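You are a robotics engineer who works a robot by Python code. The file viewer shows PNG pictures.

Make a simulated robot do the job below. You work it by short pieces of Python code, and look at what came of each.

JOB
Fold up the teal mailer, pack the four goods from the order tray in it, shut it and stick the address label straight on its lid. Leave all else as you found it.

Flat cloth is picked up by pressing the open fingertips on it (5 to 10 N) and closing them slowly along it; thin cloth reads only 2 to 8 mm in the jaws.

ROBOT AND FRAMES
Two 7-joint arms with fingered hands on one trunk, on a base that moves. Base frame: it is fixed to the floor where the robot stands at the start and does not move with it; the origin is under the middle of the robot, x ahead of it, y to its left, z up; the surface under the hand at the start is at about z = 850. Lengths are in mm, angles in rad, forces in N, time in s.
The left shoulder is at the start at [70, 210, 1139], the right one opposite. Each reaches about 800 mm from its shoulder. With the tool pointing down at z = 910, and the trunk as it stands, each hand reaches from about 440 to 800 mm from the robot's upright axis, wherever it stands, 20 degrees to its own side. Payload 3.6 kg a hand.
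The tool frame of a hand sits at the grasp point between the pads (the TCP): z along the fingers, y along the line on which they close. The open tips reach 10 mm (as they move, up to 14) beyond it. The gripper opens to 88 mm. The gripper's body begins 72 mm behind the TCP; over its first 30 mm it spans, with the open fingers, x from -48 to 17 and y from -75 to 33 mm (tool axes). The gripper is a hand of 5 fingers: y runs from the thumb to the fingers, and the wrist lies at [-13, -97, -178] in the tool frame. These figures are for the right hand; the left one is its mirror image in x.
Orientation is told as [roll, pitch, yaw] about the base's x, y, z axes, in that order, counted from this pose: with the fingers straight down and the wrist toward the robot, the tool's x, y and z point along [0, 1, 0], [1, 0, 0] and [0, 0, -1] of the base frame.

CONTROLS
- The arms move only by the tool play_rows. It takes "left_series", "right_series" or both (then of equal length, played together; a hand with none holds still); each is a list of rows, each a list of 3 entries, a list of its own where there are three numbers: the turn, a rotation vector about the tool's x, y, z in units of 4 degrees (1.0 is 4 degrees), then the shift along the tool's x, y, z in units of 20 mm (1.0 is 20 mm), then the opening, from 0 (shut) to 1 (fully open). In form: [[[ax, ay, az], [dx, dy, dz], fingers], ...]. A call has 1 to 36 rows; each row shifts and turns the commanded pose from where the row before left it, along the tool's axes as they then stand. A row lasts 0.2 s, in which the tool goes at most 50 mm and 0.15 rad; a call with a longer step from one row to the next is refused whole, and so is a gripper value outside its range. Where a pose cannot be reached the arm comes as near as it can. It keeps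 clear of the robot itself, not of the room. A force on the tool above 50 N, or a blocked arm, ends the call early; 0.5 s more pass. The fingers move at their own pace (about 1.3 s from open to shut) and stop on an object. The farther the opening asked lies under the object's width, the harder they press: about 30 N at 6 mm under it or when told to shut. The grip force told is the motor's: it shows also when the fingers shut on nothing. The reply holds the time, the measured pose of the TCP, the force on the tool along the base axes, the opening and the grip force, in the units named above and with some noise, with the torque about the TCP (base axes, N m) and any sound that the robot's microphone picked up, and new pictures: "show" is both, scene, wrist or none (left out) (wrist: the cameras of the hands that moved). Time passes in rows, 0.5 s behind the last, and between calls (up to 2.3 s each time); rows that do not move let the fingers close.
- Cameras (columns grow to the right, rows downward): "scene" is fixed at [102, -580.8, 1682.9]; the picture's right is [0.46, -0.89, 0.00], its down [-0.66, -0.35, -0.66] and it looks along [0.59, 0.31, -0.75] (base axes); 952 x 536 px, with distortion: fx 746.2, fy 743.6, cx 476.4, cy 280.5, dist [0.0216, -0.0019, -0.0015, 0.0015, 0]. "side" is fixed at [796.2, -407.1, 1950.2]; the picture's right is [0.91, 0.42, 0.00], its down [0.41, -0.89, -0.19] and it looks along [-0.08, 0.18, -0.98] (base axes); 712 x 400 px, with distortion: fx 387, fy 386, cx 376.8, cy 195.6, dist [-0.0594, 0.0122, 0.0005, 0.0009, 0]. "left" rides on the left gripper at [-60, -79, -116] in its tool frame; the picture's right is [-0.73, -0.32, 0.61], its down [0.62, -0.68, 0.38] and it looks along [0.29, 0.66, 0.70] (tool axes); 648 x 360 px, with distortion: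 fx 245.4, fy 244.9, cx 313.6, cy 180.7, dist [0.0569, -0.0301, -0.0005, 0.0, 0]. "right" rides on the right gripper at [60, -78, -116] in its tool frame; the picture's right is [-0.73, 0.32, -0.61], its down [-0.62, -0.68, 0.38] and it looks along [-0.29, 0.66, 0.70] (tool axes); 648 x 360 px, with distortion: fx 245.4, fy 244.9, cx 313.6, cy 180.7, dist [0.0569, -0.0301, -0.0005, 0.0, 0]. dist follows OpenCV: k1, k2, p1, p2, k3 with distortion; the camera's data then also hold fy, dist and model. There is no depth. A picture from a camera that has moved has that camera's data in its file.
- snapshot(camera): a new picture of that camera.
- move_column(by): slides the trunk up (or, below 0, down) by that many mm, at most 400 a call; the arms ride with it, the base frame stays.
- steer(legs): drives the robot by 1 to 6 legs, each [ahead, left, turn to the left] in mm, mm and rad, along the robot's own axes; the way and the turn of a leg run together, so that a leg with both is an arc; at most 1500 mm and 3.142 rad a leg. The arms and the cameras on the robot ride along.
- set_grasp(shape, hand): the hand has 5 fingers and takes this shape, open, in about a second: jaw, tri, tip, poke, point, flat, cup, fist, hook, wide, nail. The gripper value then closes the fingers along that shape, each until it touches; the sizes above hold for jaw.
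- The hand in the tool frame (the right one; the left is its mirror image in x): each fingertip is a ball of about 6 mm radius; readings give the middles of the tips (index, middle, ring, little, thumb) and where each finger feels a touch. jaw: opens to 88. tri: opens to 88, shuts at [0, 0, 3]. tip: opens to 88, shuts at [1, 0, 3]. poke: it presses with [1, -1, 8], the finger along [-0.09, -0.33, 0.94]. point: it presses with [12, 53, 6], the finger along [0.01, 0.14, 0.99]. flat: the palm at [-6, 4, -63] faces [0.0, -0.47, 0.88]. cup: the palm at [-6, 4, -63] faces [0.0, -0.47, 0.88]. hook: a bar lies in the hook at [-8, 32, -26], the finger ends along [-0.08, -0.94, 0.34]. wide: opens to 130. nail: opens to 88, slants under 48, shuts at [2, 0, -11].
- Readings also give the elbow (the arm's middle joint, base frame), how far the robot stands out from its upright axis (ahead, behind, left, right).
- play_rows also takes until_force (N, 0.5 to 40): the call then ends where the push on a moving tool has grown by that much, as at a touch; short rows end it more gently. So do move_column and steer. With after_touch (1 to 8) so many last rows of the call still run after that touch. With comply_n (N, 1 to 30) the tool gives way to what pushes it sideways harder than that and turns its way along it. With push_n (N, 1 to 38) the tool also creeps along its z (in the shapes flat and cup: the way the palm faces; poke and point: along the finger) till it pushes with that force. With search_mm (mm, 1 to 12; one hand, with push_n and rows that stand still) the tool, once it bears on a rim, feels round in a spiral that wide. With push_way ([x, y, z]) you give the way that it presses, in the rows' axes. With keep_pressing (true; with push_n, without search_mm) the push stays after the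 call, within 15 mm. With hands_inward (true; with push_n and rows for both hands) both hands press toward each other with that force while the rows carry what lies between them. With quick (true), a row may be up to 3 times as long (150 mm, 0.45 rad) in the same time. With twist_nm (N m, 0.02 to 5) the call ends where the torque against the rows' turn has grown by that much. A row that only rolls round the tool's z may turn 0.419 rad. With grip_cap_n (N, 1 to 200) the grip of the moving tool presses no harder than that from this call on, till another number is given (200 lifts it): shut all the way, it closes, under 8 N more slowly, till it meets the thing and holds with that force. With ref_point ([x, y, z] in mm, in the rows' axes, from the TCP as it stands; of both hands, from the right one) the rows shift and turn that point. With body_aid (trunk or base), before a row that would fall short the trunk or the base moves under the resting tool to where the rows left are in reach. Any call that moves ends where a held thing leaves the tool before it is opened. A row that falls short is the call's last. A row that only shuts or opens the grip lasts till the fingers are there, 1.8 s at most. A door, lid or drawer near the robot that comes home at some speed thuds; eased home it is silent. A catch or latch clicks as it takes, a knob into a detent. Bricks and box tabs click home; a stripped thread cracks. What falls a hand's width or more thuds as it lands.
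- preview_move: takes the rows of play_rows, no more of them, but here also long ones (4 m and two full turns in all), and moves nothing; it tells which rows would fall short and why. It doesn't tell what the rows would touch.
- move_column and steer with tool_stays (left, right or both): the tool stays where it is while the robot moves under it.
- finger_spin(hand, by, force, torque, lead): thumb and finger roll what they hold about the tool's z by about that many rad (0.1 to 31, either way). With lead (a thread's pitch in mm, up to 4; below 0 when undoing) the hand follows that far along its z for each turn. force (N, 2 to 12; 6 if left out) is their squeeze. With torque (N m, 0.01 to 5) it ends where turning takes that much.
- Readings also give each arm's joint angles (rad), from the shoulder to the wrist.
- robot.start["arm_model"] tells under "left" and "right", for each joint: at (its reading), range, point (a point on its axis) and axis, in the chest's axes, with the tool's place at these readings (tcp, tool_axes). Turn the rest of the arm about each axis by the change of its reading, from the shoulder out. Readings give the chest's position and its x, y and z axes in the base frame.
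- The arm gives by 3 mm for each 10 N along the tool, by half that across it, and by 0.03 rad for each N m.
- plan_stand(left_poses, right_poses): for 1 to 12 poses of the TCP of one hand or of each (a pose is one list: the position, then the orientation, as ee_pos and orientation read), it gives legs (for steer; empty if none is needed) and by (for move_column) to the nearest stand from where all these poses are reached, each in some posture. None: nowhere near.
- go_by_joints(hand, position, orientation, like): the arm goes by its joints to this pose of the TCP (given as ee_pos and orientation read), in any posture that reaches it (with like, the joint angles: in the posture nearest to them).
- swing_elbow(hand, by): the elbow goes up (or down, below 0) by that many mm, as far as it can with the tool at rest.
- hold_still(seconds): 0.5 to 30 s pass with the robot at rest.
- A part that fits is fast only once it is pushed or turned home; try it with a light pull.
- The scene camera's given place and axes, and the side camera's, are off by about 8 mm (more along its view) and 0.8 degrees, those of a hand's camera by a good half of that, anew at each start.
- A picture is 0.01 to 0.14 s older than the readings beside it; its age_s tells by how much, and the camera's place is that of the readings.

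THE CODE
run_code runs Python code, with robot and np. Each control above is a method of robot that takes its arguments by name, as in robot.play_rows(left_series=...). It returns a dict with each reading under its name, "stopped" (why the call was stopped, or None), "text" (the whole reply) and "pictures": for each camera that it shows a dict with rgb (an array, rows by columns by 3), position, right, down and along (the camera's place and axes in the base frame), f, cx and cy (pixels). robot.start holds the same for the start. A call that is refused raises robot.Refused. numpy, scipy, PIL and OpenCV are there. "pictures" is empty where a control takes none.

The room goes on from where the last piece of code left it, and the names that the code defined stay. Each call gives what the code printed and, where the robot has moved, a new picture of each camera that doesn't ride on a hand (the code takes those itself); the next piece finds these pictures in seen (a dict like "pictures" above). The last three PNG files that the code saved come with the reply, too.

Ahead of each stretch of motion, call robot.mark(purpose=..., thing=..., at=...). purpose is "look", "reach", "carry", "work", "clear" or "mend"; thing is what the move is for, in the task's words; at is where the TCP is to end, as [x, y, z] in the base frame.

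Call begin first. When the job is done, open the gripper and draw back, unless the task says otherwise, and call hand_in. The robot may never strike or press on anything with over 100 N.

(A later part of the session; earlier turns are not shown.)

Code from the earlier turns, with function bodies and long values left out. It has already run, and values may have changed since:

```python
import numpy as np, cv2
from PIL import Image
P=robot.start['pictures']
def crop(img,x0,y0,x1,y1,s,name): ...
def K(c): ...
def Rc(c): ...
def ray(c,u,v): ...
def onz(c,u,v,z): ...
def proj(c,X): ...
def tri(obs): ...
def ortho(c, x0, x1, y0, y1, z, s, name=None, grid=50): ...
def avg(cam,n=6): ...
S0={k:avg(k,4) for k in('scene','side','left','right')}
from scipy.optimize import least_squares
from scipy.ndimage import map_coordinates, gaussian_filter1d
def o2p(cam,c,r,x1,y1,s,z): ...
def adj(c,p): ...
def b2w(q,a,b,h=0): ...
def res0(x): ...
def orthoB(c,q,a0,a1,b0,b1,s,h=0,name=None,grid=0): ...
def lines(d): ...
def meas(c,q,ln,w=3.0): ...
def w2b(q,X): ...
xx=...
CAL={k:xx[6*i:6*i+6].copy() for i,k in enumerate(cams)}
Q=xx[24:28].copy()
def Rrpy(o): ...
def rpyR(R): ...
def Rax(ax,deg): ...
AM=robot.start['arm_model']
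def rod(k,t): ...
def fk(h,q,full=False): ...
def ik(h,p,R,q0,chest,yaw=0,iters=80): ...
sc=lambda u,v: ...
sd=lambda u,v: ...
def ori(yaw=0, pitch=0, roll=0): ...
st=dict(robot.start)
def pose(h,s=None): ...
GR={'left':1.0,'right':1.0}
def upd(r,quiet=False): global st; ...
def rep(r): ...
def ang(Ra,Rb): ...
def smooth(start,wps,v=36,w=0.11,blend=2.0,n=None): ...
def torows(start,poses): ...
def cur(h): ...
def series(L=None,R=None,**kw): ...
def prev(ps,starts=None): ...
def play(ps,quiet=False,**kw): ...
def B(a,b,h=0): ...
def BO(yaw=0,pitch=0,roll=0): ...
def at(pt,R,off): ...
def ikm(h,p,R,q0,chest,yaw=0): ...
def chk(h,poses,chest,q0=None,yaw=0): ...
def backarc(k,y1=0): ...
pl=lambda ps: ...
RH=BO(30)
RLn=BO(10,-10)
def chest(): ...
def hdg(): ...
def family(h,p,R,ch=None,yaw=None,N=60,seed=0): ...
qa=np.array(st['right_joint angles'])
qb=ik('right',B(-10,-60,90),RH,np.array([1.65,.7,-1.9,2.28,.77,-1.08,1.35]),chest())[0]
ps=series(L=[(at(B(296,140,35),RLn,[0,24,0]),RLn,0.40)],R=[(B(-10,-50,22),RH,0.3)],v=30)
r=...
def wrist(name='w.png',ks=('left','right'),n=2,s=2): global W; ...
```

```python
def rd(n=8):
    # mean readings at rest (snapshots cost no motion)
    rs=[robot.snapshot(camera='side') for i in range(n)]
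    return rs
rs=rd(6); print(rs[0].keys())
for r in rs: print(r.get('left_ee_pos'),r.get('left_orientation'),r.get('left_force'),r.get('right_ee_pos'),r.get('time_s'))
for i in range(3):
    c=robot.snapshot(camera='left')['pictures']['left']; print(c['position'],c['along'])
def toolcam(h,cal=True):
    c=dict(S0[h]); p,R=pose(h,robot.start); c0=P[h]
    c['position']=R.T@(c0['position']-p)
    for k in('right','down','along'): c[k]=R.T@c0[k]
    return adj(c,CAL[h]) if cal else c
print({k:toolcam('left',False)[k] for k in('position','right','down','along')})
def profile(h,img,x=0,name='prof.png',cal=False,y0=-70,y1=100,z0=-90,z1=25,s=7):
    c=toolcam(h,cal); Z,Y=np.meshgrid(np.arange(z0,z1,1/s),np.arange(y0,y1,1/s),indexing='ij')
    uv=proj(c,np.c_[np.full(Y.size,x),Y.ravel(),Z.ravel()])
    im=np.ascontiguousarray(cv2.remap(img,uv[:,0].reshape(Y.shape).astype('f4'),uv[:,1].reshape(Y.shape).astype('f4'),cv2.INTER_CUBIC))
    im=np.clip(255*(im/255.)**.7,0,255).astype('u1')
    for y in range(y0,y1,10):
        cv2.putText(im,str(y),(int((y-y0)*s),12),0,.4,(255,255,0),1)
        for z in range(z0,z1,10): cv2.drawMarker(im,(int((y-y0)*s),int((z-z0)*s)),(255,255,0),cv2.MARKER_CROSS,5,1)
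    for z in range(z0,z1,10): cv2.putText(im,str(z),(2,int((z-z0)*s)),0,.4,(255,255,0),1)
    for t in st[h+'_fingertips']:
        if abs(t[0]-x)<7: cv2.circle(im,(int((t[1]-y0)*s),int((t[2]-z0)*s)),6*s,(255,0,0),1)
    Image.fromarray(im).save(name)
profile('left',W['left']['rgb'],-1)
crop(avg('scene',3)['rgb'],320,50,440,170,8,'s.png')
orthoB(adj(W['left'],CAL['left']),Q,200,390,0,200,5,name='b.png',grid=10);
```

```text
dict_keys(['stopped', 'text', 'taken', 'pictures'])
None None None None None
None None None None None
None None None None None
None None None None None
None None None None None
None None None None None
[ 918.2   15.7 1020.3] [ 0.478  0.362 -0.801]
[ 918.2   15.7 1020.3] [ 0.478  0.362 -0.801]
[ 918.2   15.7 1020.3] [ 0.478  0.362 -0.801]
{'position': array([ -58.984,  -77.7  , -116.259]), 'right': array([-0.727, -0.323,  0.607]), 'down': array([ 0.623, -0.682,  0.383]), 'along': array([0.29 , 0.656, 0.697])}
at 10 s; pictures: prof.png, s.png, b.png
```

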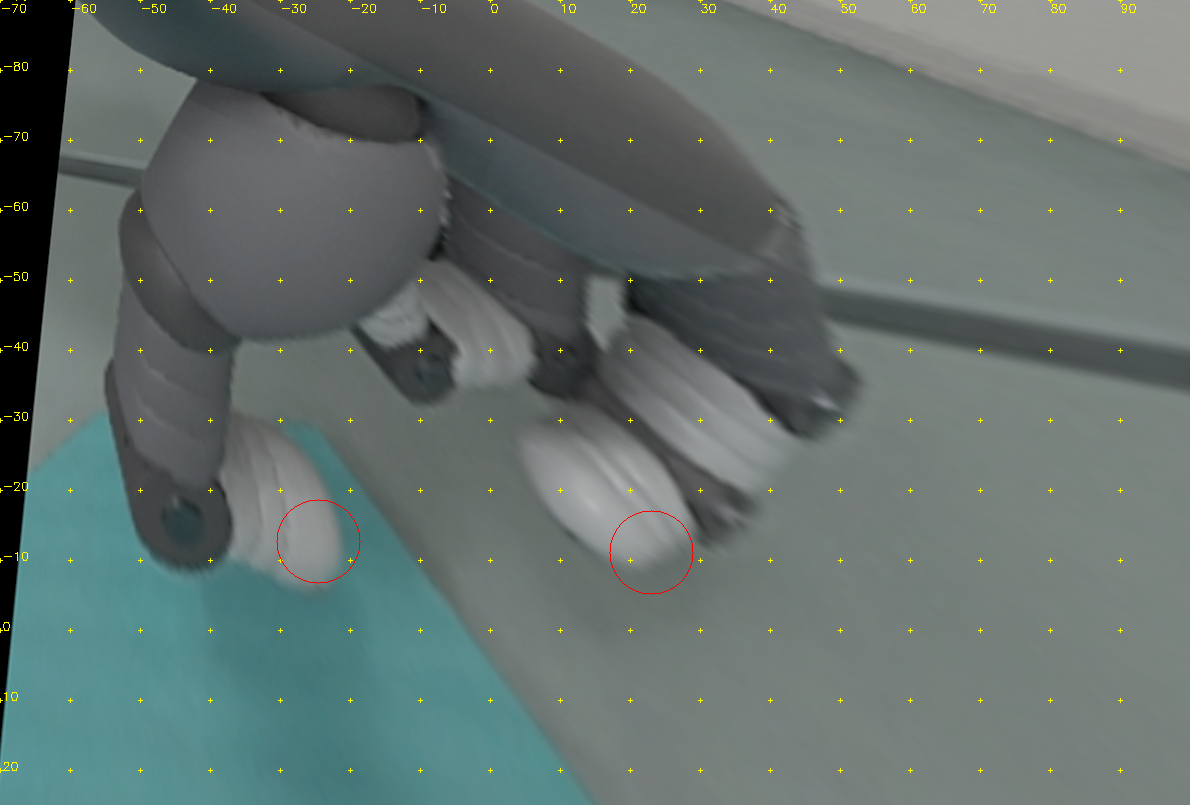

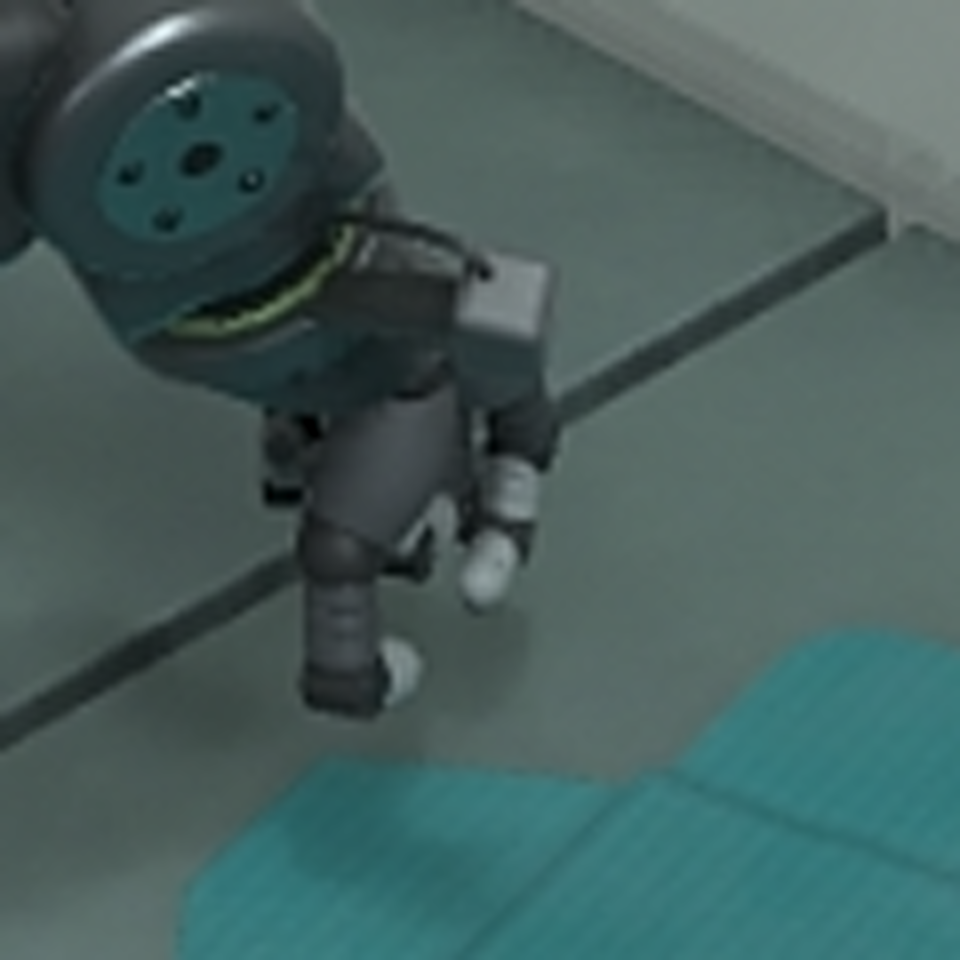

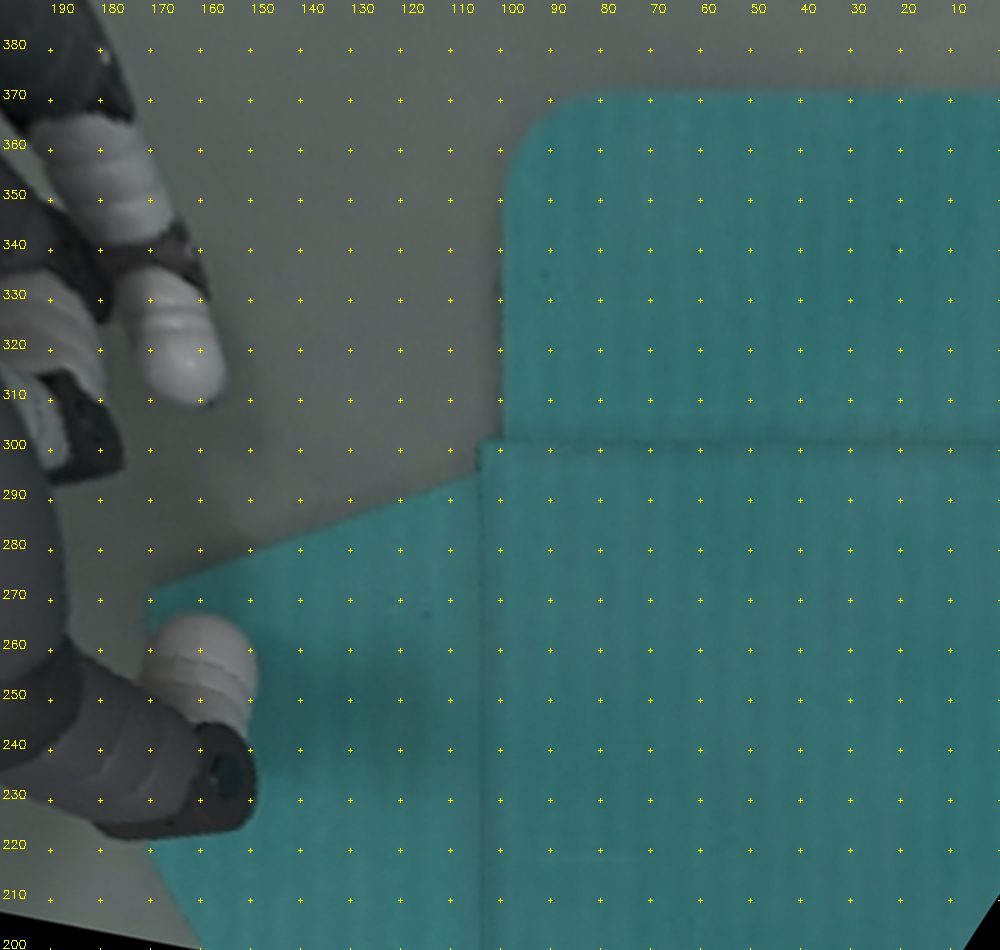

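```python
def still(h,n): return [[[0,0,0],[0,0,0],GR[h]]]*n
def tips(h,s=None):
    s=s or st; p,R=pose(h,s); return w2b(Q,p+np.array(s[h+'_fingertips'])@R.T).round(1)
RLn=BO(15,-2); IDX=[-1,23,-11]
nrm=np.array([.944,.33]); e0=np.array([284.5,135])
robot.mark(purpose='reach',thing='teal mailer',at=at(B(*(e0+14*nrm),5),RLn,IDX).tolist())
ps=series(L=[(at(B(*(e0+14*nrm),11),RLn,IDX),RLn,0.40)],R=[(B(-10,-50,13),RH,0.3)],v=15)
play(ps)
robot.mark(purpose='work',thing='teal mailer',at=B(-10,-50,8).tolist())
upd(robot.play_rows(right_series=still('right',6),push_n=12,keep_pressing=True))
print(tips('right'))
upd(robot.play_rows(left_series=still('left',6),push_n=2.5))
print(tips('left'),st['left_fingertips'])
```

```text
t 11.0 stopped: None
  L [967.6, 83.9, 855.5] box [273.3 134.5   2.3] rpy [-0.3  2.3 13. ] F [-0.4, 0.5, 0.0] w 35.3 g 0.0
  R [678.7, -92.4, 868.1] box [-10.  -50.6  14.9] rpy [-0.3  0.1 28.3] F [0.3, 0.5, 0.0] w 25.4 g 0.1
   | left joints allow a turn about the tool's z of: [0.873, -0.524]
   | right joints allow a turn about the tool's z of: [2.269, -0.698]
t 12.6 stopped: None
  L [967.2, 84.3, 855.6] box [272.9 134.9   2.4] rpy [-0.3  2.3 13. ] F [0.2, -0.9, 0.5] w 35.3 g 0.1
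  R [678.8, -90.9, 862.3] box [ -9.9 -49.1   9.1] rpy [-0.1 -0.2 28.3] F [-0.1, -1.5, 11.8] w 28.1 g 0.1
   | left_mean force: [-0.14, -0.16, -0.14]
   | right_mean force: [0.47, -1.21, 9.28]
   | right_still pressing with: 12
   | right_touch: [[8.8, 19.7, 10.4], [-6.7, 18.6, 10.1], -, -, [3.2, -22.1, 10.1]]
   | right joints allow a turn about the tool's z of: [2.269, -0.698]
[[  3.9 -35.3   6. ]
 [ 10.3 -48.3   5.6]
 [ 18.3 -59.1   9.6]
 [ 26.9 -69.3  19.5]
 [-27.4 -59.4   7.2]]
t 14.5 stopped: None
  L [966.5, 85.3, 850.1] box [272.2 135.9  -3.1] rpy [-0.3  2.3 13. ] F [0.2, 0.4, -0.1] w 35.3 g 0.1
  R [679.0, -90.7, 862.2] box [ -9.7 -48.9   9. ] rpy [ 0.  -0.3 28.4] F [-0.7, 0.2, 13.0] w 29.8 g 0.0
   | left_mean force: [-0.01, -0.22, -0.05]
   | right_mean force: [-0.63, -0.55, 11.98]
   | right_still pressing with: 12
   | right_touch: [[7.7, 20.9, 9.9], [-7.5, 19.1, 9.9], -, -, [2.6, -22.7, 10.2]]
   | left joints allow a turn about the tool's z of: [0.873, -0.524]
[[295.1 140.9   7.1]
 [269.3 142.6  36.8]
 [262.6 155.5  44.1]
 [259.5 165.9  48.6]
 [249.2 128.9  10.6]] [[-1.1, 23.0, -11.1], [7.0, -2.7, -39.9], [21.1, -6.1, -47.1], [31.9, -6.7, -51.7], [-1.0, -24.5, -12.7]]
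at 14 s; pictures: scene, side
```

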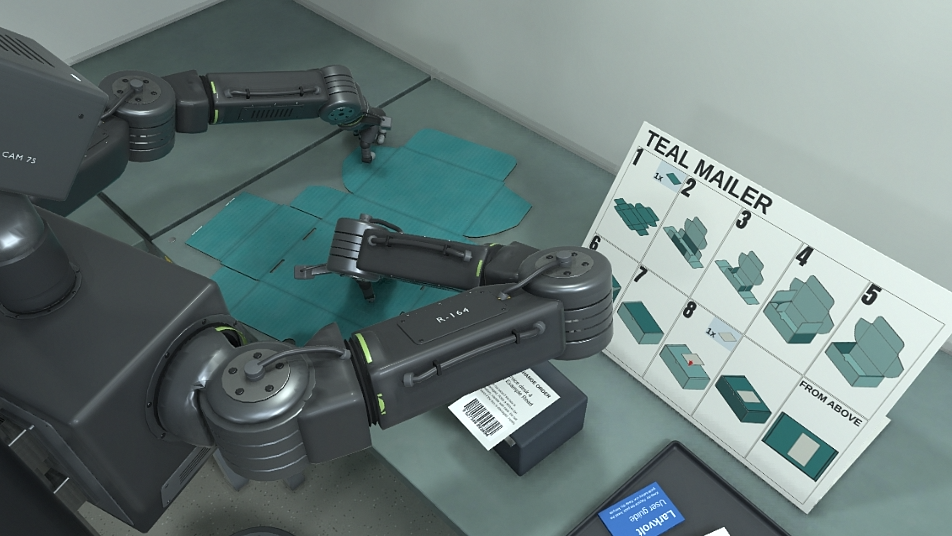

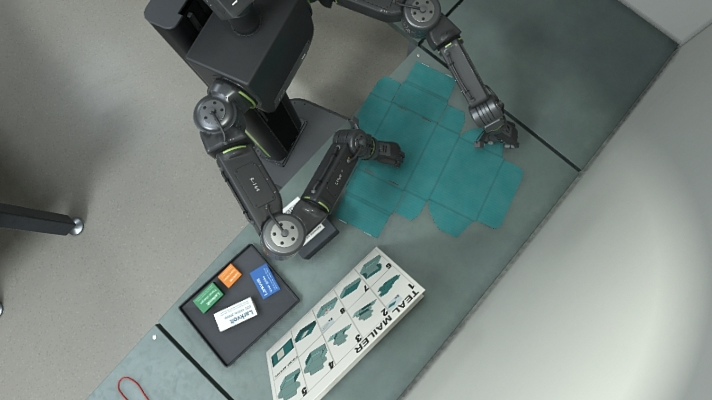

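```python
upd(robot.play_rows(left_series=still('left',7),push_n=2.5))
print(tips('left'),st['left_fingertips'])
wrist(ks=('left',),s=2)
crop(W['left']['rgb'],240,140,380,300,7,'z.png')
```

```text
t 16.5 stopped: None
  L [967.1, 82.8, 846.7] box [272.9 133.4  -6.5] rpy [-0.3  2.3 12.9] F [-0.8, -0.3, 4.8] w 35.2 g 0.1
  R [678.1, -90.7, 862.3] box [-10.6 -48.9   9.1] rpy [-0.1  0.2 28.4] F [0.2, -1.1, 11.5] w 26.5 g 0.0
   | left_mean force: [-0.44, -0.24, 1.92]
   | left_touch: [-, -, -, -, [2.7, -20.7, -5.8]]
   | right_mean force: [0.62, 0.41, 12.25]
   | right_still pressing with: 12
   | right_touch: [-, -, -, -, [3.2, -23.7, 10.3]]
   | left joints allow a turn about the tool's z of: [0.873, -0.524]
[[295.8 138.4   3.7]
 [270.  140.2  33.4]
 [263.4 153.   40.7]
 [260.2 163.4  45.2]
 [250.  128.    6.6]] [[-1.1, 23.0, -11.1], [7.0, -2.7, -39.9], [21.1, -6.1, -47.1], [31.9, -6.7, -51.7], [0.5, -24.0, -12.1]]
at 17 s; pictures: scene, side, w.png, z.png
```

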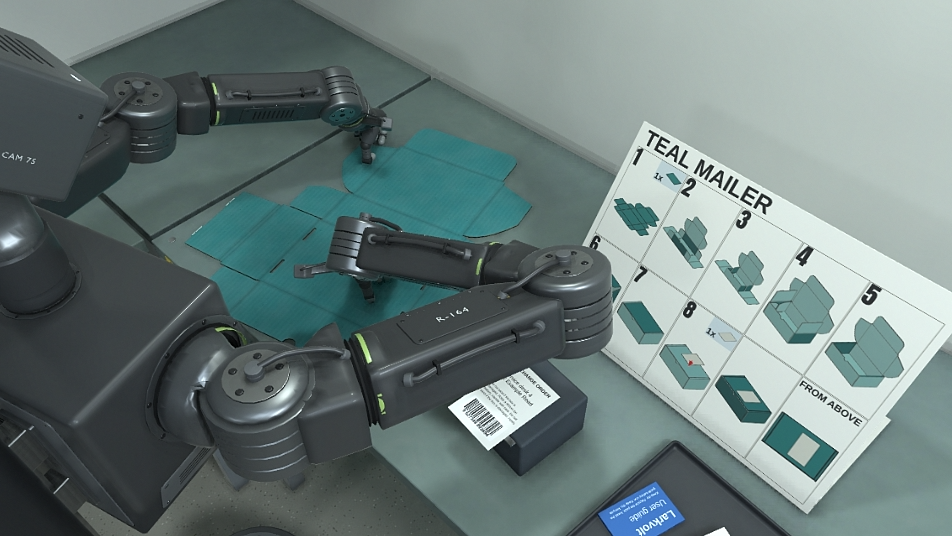

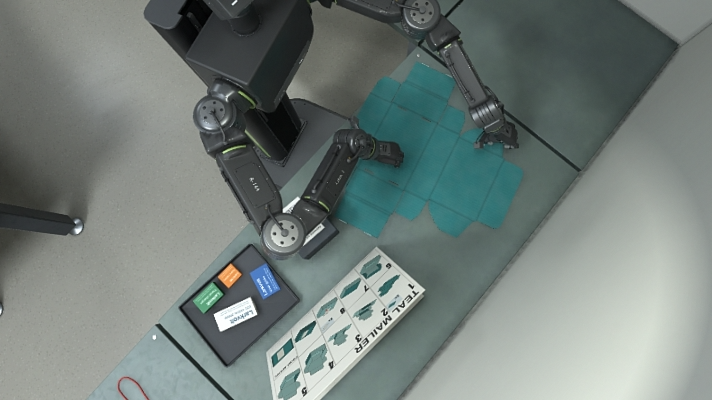

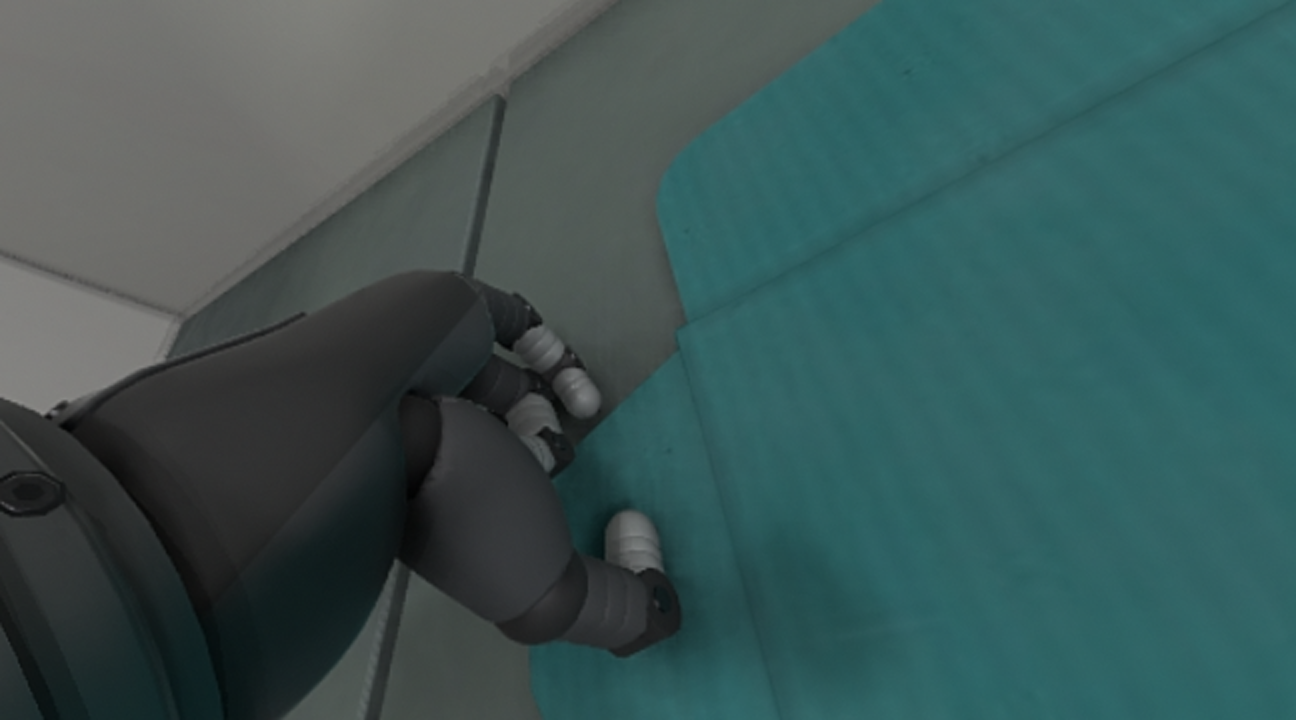

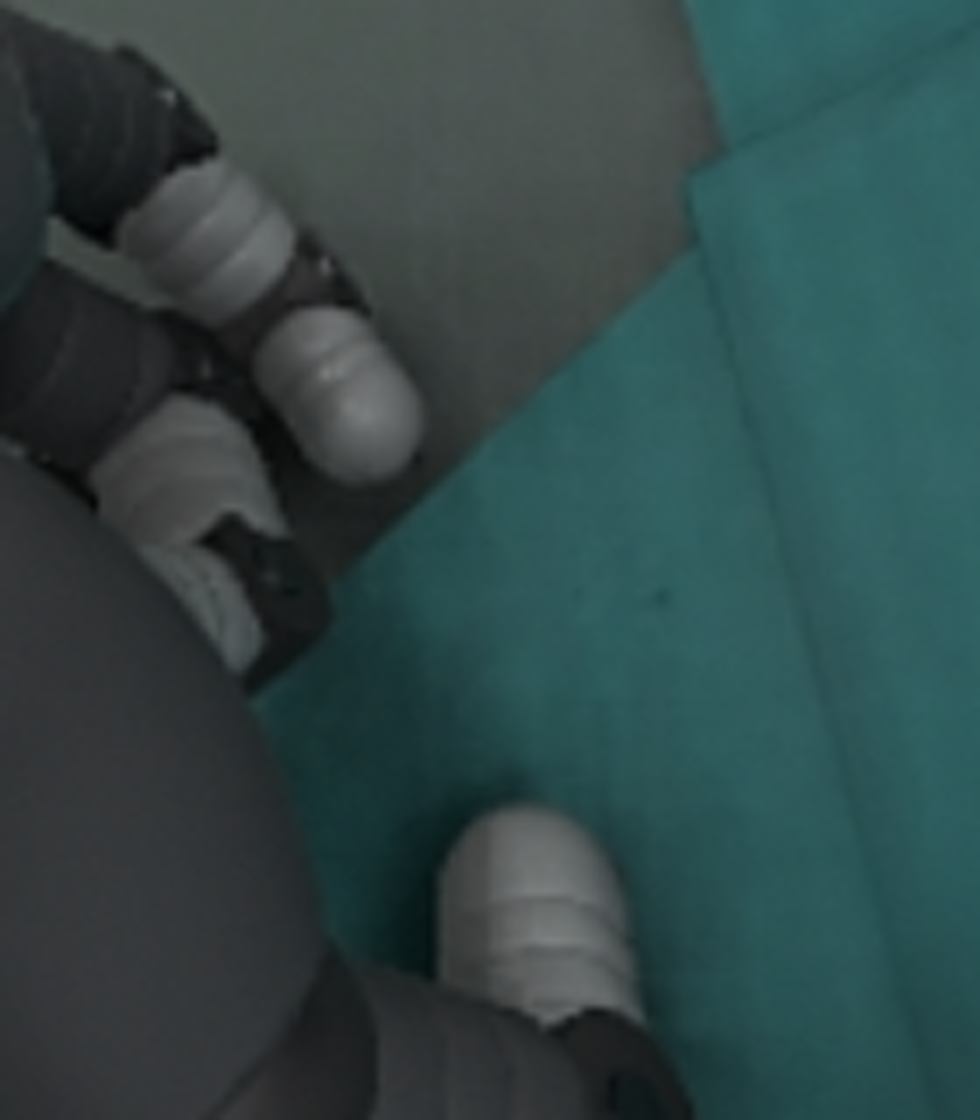

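```python
p,R=pose('left'); tip=p+R@np.array(IDX); RLn=BO(15,-6.5)
ps={'left':smooth(cur('left'),[(at(tip,RLn,IDX),RLn,0.40)],n=4)}
ps['left']+= [ps['left'][-1]]*3
play(ps,push_n=2.5)
print(tips('left'),st['left_fingertips'])
```

```text
t 18.4 stopped: None
  L [965.7, 84.4, 848.0] box [271.4 135.   -5.2] rpy [ 0.2  6.2 13.5] F [1.6, 0.9, 3.7] w 35.3 g 0.2
  R [677.9, -90.9, 862.3] box [-10.8 -49.1   9.1] rpy [-0.1 -0.1 28.4] F [-2.2, -1.7, 10.0] w 25.7 g 0.1
   | left_mean force: [1.31, 0.41, 3.89]
   | left_touch: [[-4.2, 20.8, -3.2], -, -, -, -]
   | right_mean force: [-1.51, -1.3, 13.06]
   | right_still pressing with: 12
   | right_touch: [[7.8, 19.5, 9.7], -, -, -, [2.7, -24.6, 10.0]]
   | left joints allow a turn about the tool's z of: [0.698, -0.349]
[[295.7 140.3   3.7]
 [271.2 142.1  34.8]
 [265.  155.   42.4]
 [262.  165.3  47. ]
 [249.5 128.2   9.8]] [[-1.2, 23.7, -11.5], [7.0, -2.7, -39.9], [21.1, -6.1, -47.1], [31.9, -6.7, -51.7], [-0.7, -24.4, -12.4]]
at 18 s; pictures: scene, side
```

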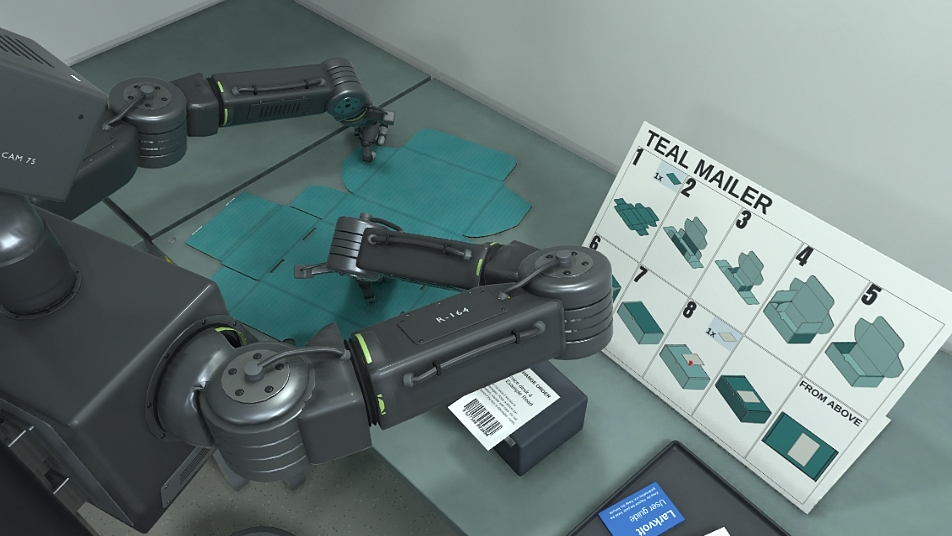

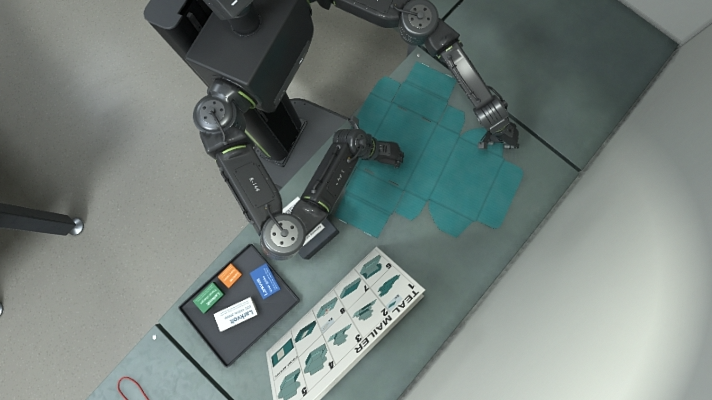

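```python
robot.mark(purpose='work',thing='teal mailer',at=[955,81,848])
def slide(h,vec,n,extra=2,**kw):
    p,R=pose(h); ps=[(p+np.array(vec,float)*min(i,n)/n,R,GR[h]) for i in range(1,n+1+extra)]
    return play({h:ps},**kw)
def bv(a,b,h=0): return B(a,b,h)-B(0,0,0)
slide('left',bv(*(-11*nrm)),6,push_n=2.5)
print(tips('left'),st['left_fingertips'])
wrist(ks=('left',),s=2)
crop(W['left']['rgb'],240,140,380,300,7,'z.png')
```

```text
t 20.7 stopped: None
  L [956.7, 81.5, 850.8] box [262.5 131.8  -2.4] rpy [ 0.2  6.2 13.5] F [7.8, 1.3, 2.6] w 38.9 g 0.1
  R [679.7, -91.4, 862.2] box [ -9.  -49.6   9. ] rpy [ 0.  -0.2 28.5] F [0.2, 0.3, 13.5] w 25.1 g 0.1
   | left_mean force: [6.71, 1.8, 3.09]
   | left_touch: [[0.2, 23.6, -4.8], -, -, -, -]
   | right_mean force: [-0.23, 0.26, 12.79]
   | right_still pressing with: 12
   | right_touch: [[7.9, 18.7, 10.3], -, -, -, [4.1, -21.3, 10.3]]
   | left joints allow a turn about the tool's z of: [0.873, -0.524]
[[289.9 139.1   5. ]
 [262.3 138.9  37.6]
 [256.1 151.8  45.2]
 [253.1 162.2  49.8]
 [240.6 125.1  12.6]] [[-0.2, 27.4, -10.4], [7.0, -2.7, -39.9], [21.1, -6.1, -47.1], [31.9, -6.7, -51.7], [-0.7, -24.4, -12.4]]
at 21 s; pictures: scene, side, w.png, z.png
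```

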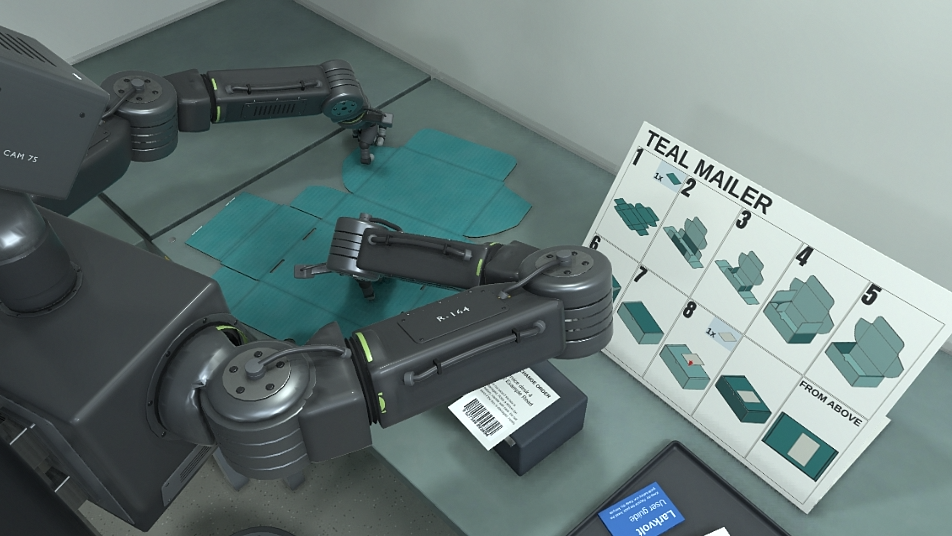

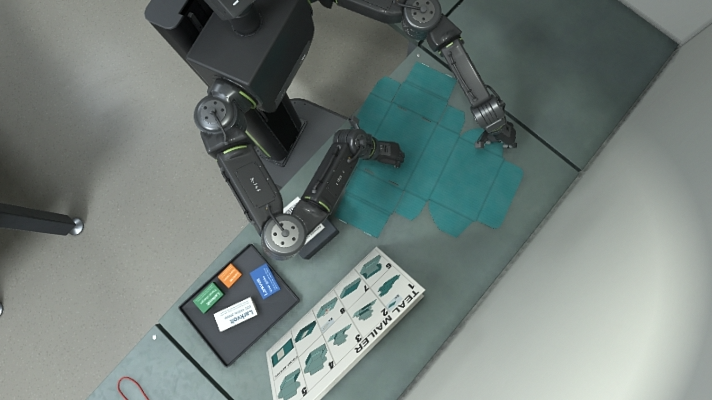

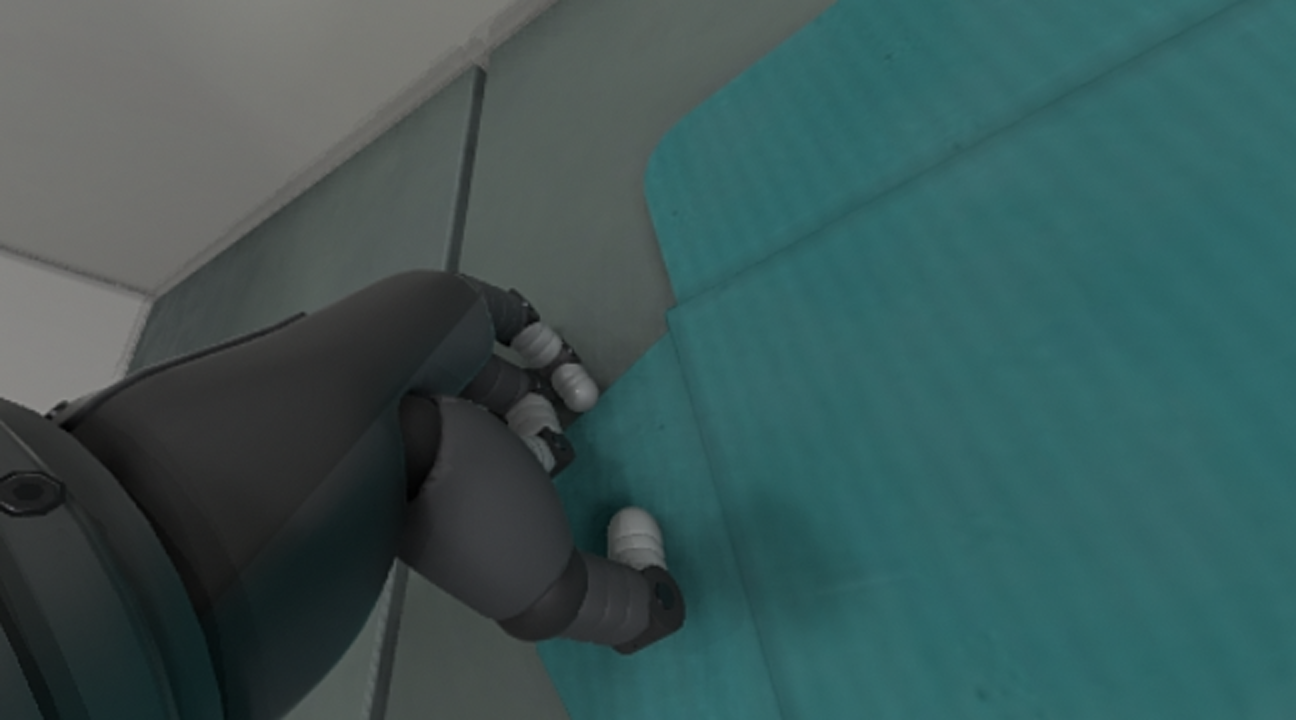

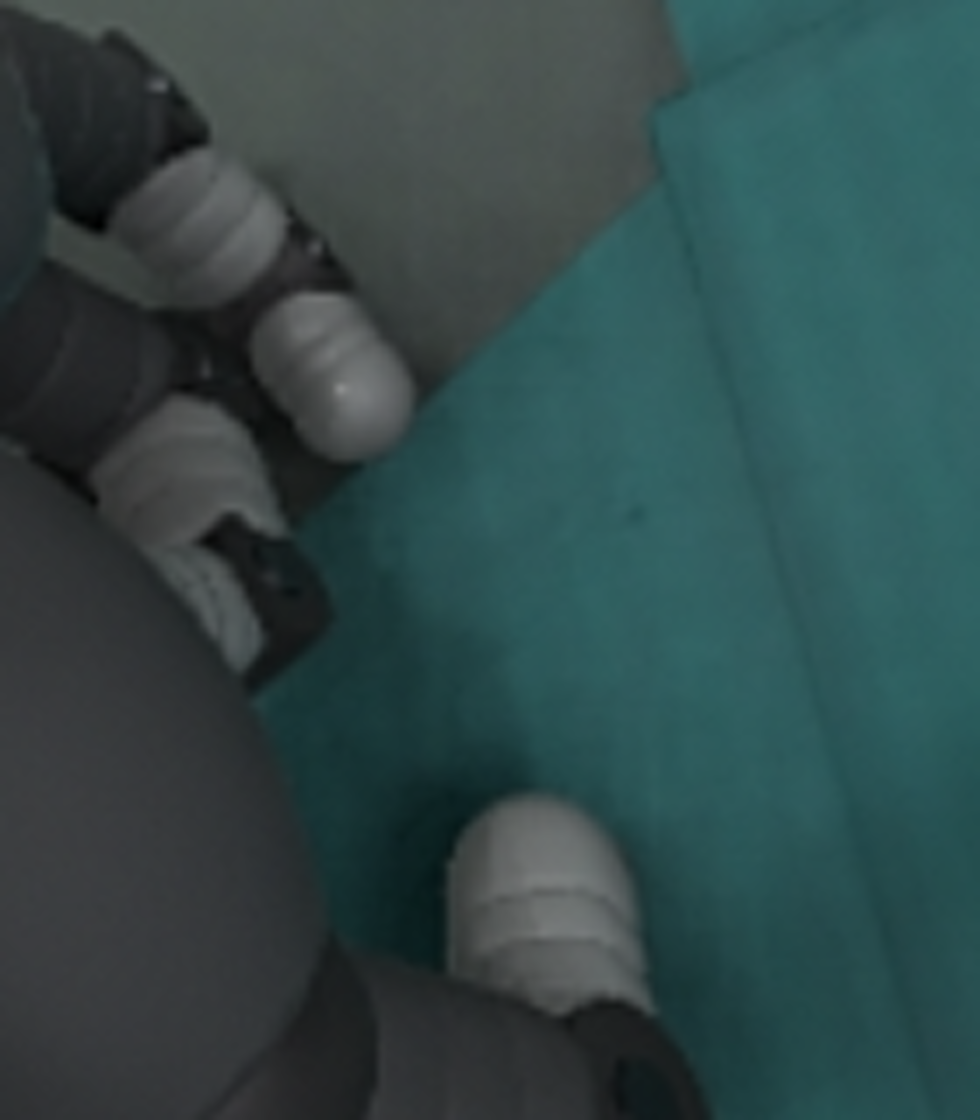

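```python
slide('left',bv(0.6,0.2,14),5)
print(tips('left'),st['left_fingertips'])
wrist(ks=('left',),s=2)
crop(avg('scene',3)['rgb'],300,90,560,260,5,'s.png')
```

```text
t 23.5 stopped: None
  L [957.7, 81.8, 862.7] box [263.5 132.1   9.5] rpy [ 0.3  6.3 13.5] F [-1.0, 0.8, 0.0] w 35.6 g 0.0
  R [677.9, -90.9, 862.8] box [-10.8 -49.1   9.6] rpy [-0.1  0.2 28.4] F [-1.2, -0.2, 12.9] w 27.0 g 0.0
   | left_mean force: [0.04, -0.07, 0.13]
   | right_mean force: [0.06, 0.37, 12.47]
   | right_still pressing with: 12
   | right_touch: [-, -, -, -, [3.4, -24.1, 10.3]]
   | left joints allow a turn about the tool's z of: [0.873, -0.524]
[[288.4 137.6  17.1]
 [263.3 139.1  49.5]
 [257.2 152.   57.1]
 [254.2 162.4  61.8]
 [241.6 125.4  24.5]] [[-1.2, 24.5, -10.4], [7.0, -2.7, -39.9], [21.1, -6.1, -47.1], [31.9, -6.7, -51.7], [-0.7, -24.4, -12.4]]
at 24 s; pictures: scene, side, w.png, s.png
```

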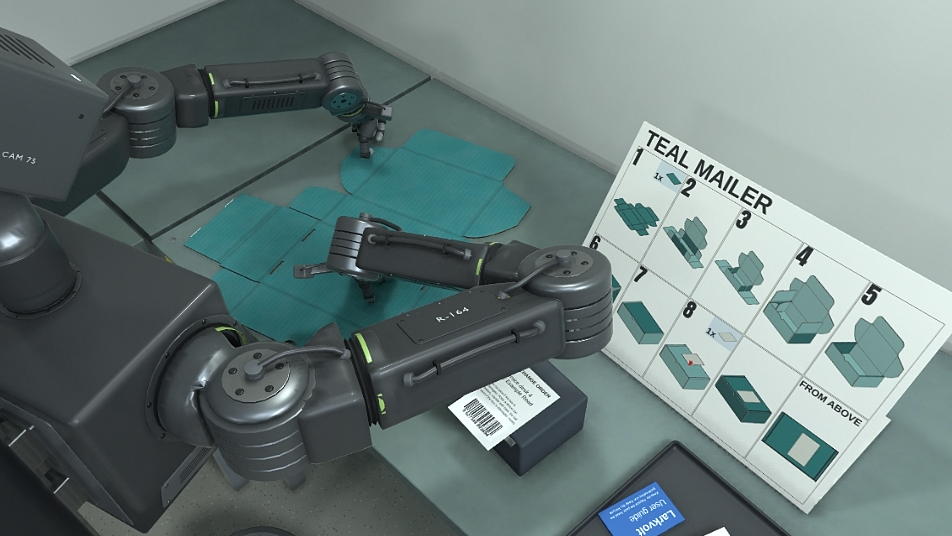

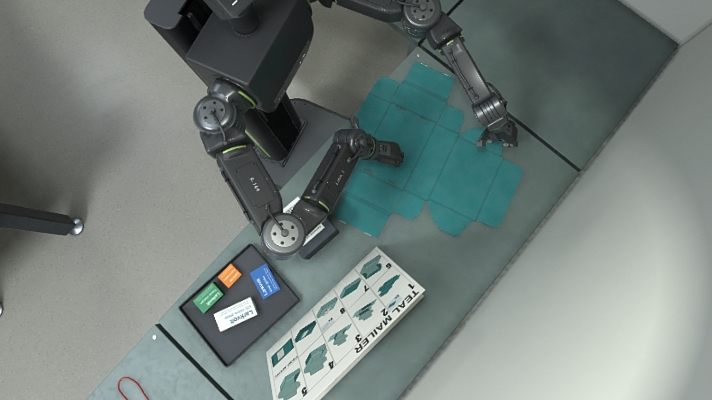

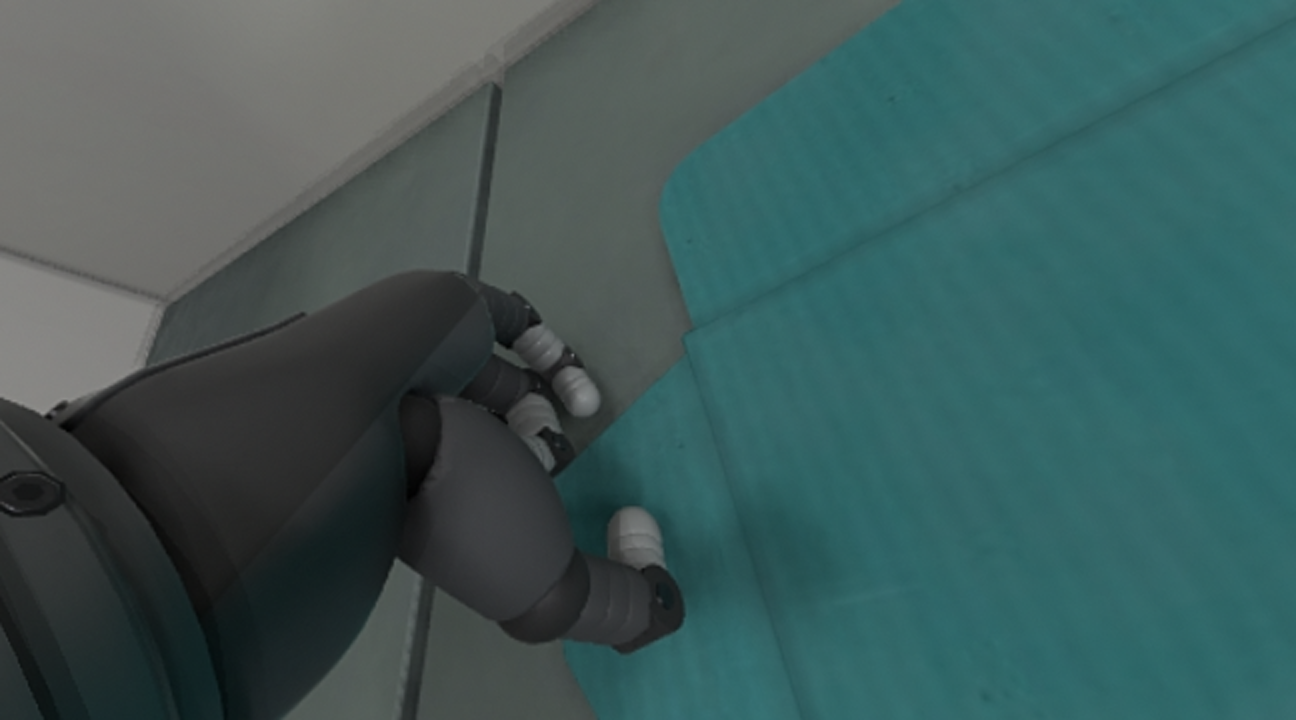

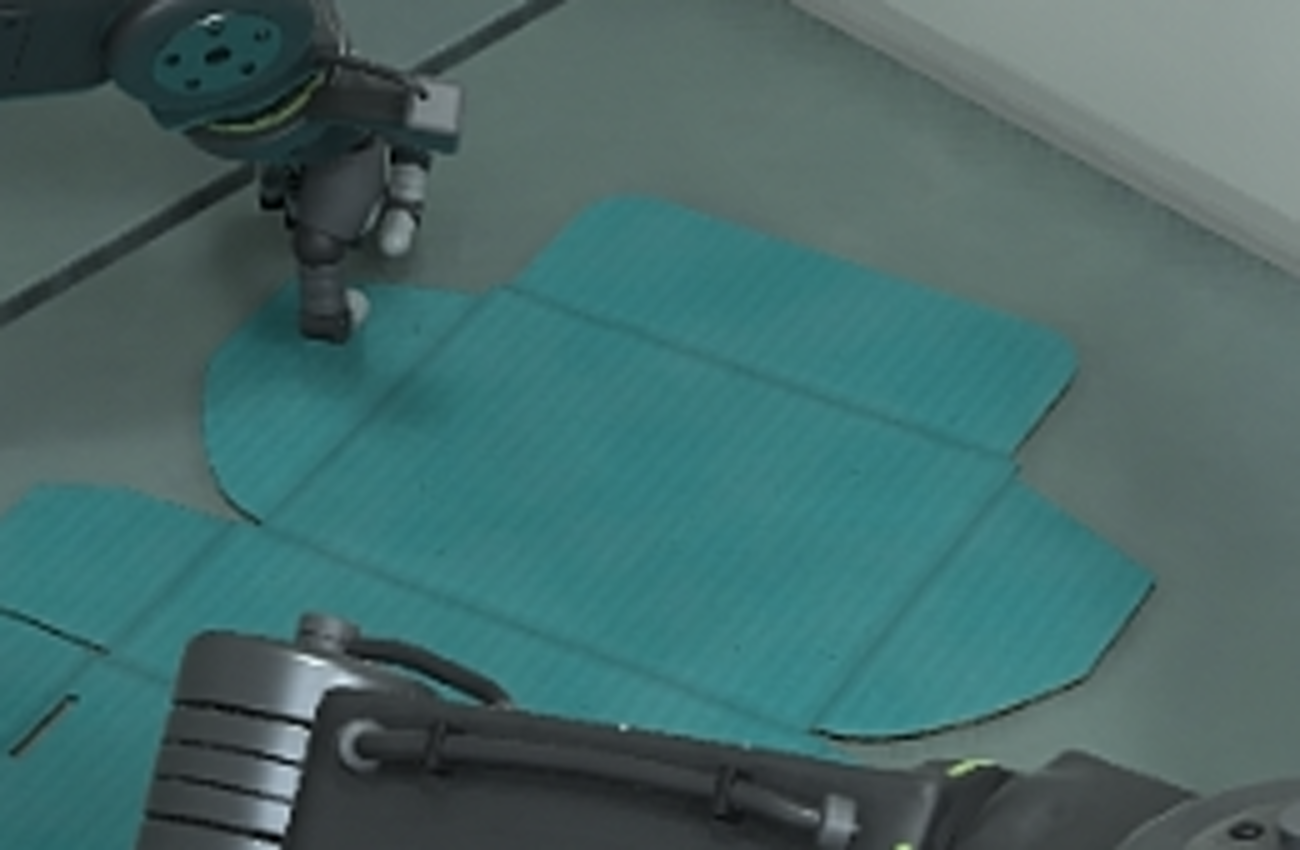

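```python
def fitQ(q0,cs,sel=None,w=3.0,its=3,verbose=True):
    q=np.array(q0,float); L=lines(xx[28:])
    for it in range(its):
        ob=[]
        for c in cs:
            for ln in L:
                if sel and not sel(ln): continue
                m=meas(c,q,ln,w)
                if m is not None: ob.append((ln,onz(c,*m,q[3])))
        f=lambda x:np.array([(w2b([*x,q[3]],X)[0 if ln[0]=='a' else 1]-ln[1]) for ln,X in ob])
        s=least_squares(f,q[:3],loss='soft_l1',f_scale=.5,x_scale=[1,1,.01]); q[:3]=s.x
    if verbose: print(len(ob),'lines, rms',np.sqrt(np.mean(s.fun**2)).round(2),q[:2].round(1),np.degrees(q[2]).round(2))
    return q
def cal(c,k): return adj(c,CAL[k])
def fixed(n=3):
    global F
    F={k:cal(avg(k,n),k) for k in('scene','side')}; return F
fixed()
q1=fitQ(Q,[F['scene']],w=5); q2=fitQ(Q,[F['side']],w=5); q3=fitQ(q1,[cal(W['left'],'left')],w=5)
print(Q[:2],np.degrees(Q[2]))
print('edge pt moved',w2b(Q,b2w(q1,284,137))-[284,137,0],'hold pt moved',w2b(Q,b2w(q1,-10,-50))-[-10,-50,0])
```

```text
32 lines, rms 0.26 [688.  -42.9] -1.4
46 lines, rms 0.33 [687.8 -42.9] -1.36
6 lines, rms 0.08 [687.8 -45.1] -1.47
[690.245 -42.121] -1.773750085466483
edge pt moved [-3.157  0.988  0.   ] hold pt moved [-1.932 -0.924  0.   ]
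at 24 s; pictures: none, as the robot has not moved
```

```python
Q=np.array([687.9,-43.2,np.radians(-1.38),852.4])
wrist(ks=('right','left'),n=6)
a=orthoB(cal(W['right'],'right'),Q,-90,90,90,150,7,grid=10)
b=orthoB(cal(W['right'],'right'),Q,-90,90,-150,-90,7,grid=10)
Image.fromarray(np.hstack([a,b])).save('b.png')
c=cal(W['right'],'right'); print(w2b(Q,c['position']))
for aa in(-45,-35,40):
    bb=np.arange(104,122,.5); uv=proj(c,B(aa+0*bb,bb)); 
    print(aa,[ (float(x),int(g),int(r)) for x,g,r in zip(bb,map_coordinates(c['rgb'][...,1].astype(float),[uv[:,1],uv[:,0]],order=3),map_coordinates(c['rgb'][...,0].astype(float),[uv[:,1],uv[:,0]],order=3))][4:30])
im=W['left']['rgb']; z=cv2.resize(im[165:225,255:315],None,fx=16,fy=16,interpolation=cv2.INTER_LANCZOS4); Image.fromarray(np.clip(z*1.7,0,255).astype('u1')).save('z.png')
```

```text
[-108.888  -34.635  122.879]
-45 [(106.0, 108, 49), (106.5, 110, 50), (107.0, 111, 51), (107.5, 113, 53), (108.0, 113, 54), (108.5, 113, 55), (109.0, 111, 57), (109.5, 107, 60), (110.0, 95, 58), (110.5, 79, 54), (111.0, 68, 52), (111.5, 54, 46), (112.0, 39, 36), (112.5, 28, 28), (113.0, 24, 25), (113.5, 28, 27), (114.0, 40, 35), (114.5, 56, 48), (115.0, 0, 0), (115.5, 0, 0), (116.0, 0, 0), (116.5, 0, 0), (117.0, 0, 0), (117.5, 0, 0), (118.0, 0, 0), (118.5, 0, 0)]
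-35 [(106.0, 107, 54), (106.5, 108, 54), (107.0, 108, 53), (107.5, 107, 54), (108.0, 107, 54), (108.5, 107, 55), (109.0, 107, 57), (109.5, 104, 60), (110.0, 91, 57), (110.5, 78, 53), (111.0, 68, 52), (111.5, 56, 48), (112.0, 41, 37), (112.5, 28, 26), (113.0, 21, 20), (113.5, 27, 22), (114.0, 43, 30), (114.5, 65, 44), (115.0, 82, 53), (115.5, 93, 56), (116.0, 98, 55), (116.5, 98, 51), (117.0, 96, 47), (117.5, 0, 0), (118.0, 0, 0), (118.5, 0, 0)]
40 [(106.0, 107, 52), (106.5, 108, 52), (107.0, 108, 53), (107.5, 108, 54), (108.0, 108, 56), (108.5, 106, 58), (109.0, 102, 60), (109.5, 95, 59), (110.0, 87, 58), (110.5, 78, 56), (111.0, 68, 53), (111.5, 55, 45), (112.0, 41, 33), (112.5, 30, 22), (113.0, 30, 20), (113.5, 42, 26), (114.0, 60, 39), (114.5, 79, 50), (115.0, 89, 54), (115.5, 94, 53), (116.0, 95, 50), (116.5, 95, 48), (117.0, 95, 46), (117.5, 93, 44), (118.0, 92, 42), (118.5, 93, 42)]
at 24 s; pictures: w.png, b.png, z.png
```

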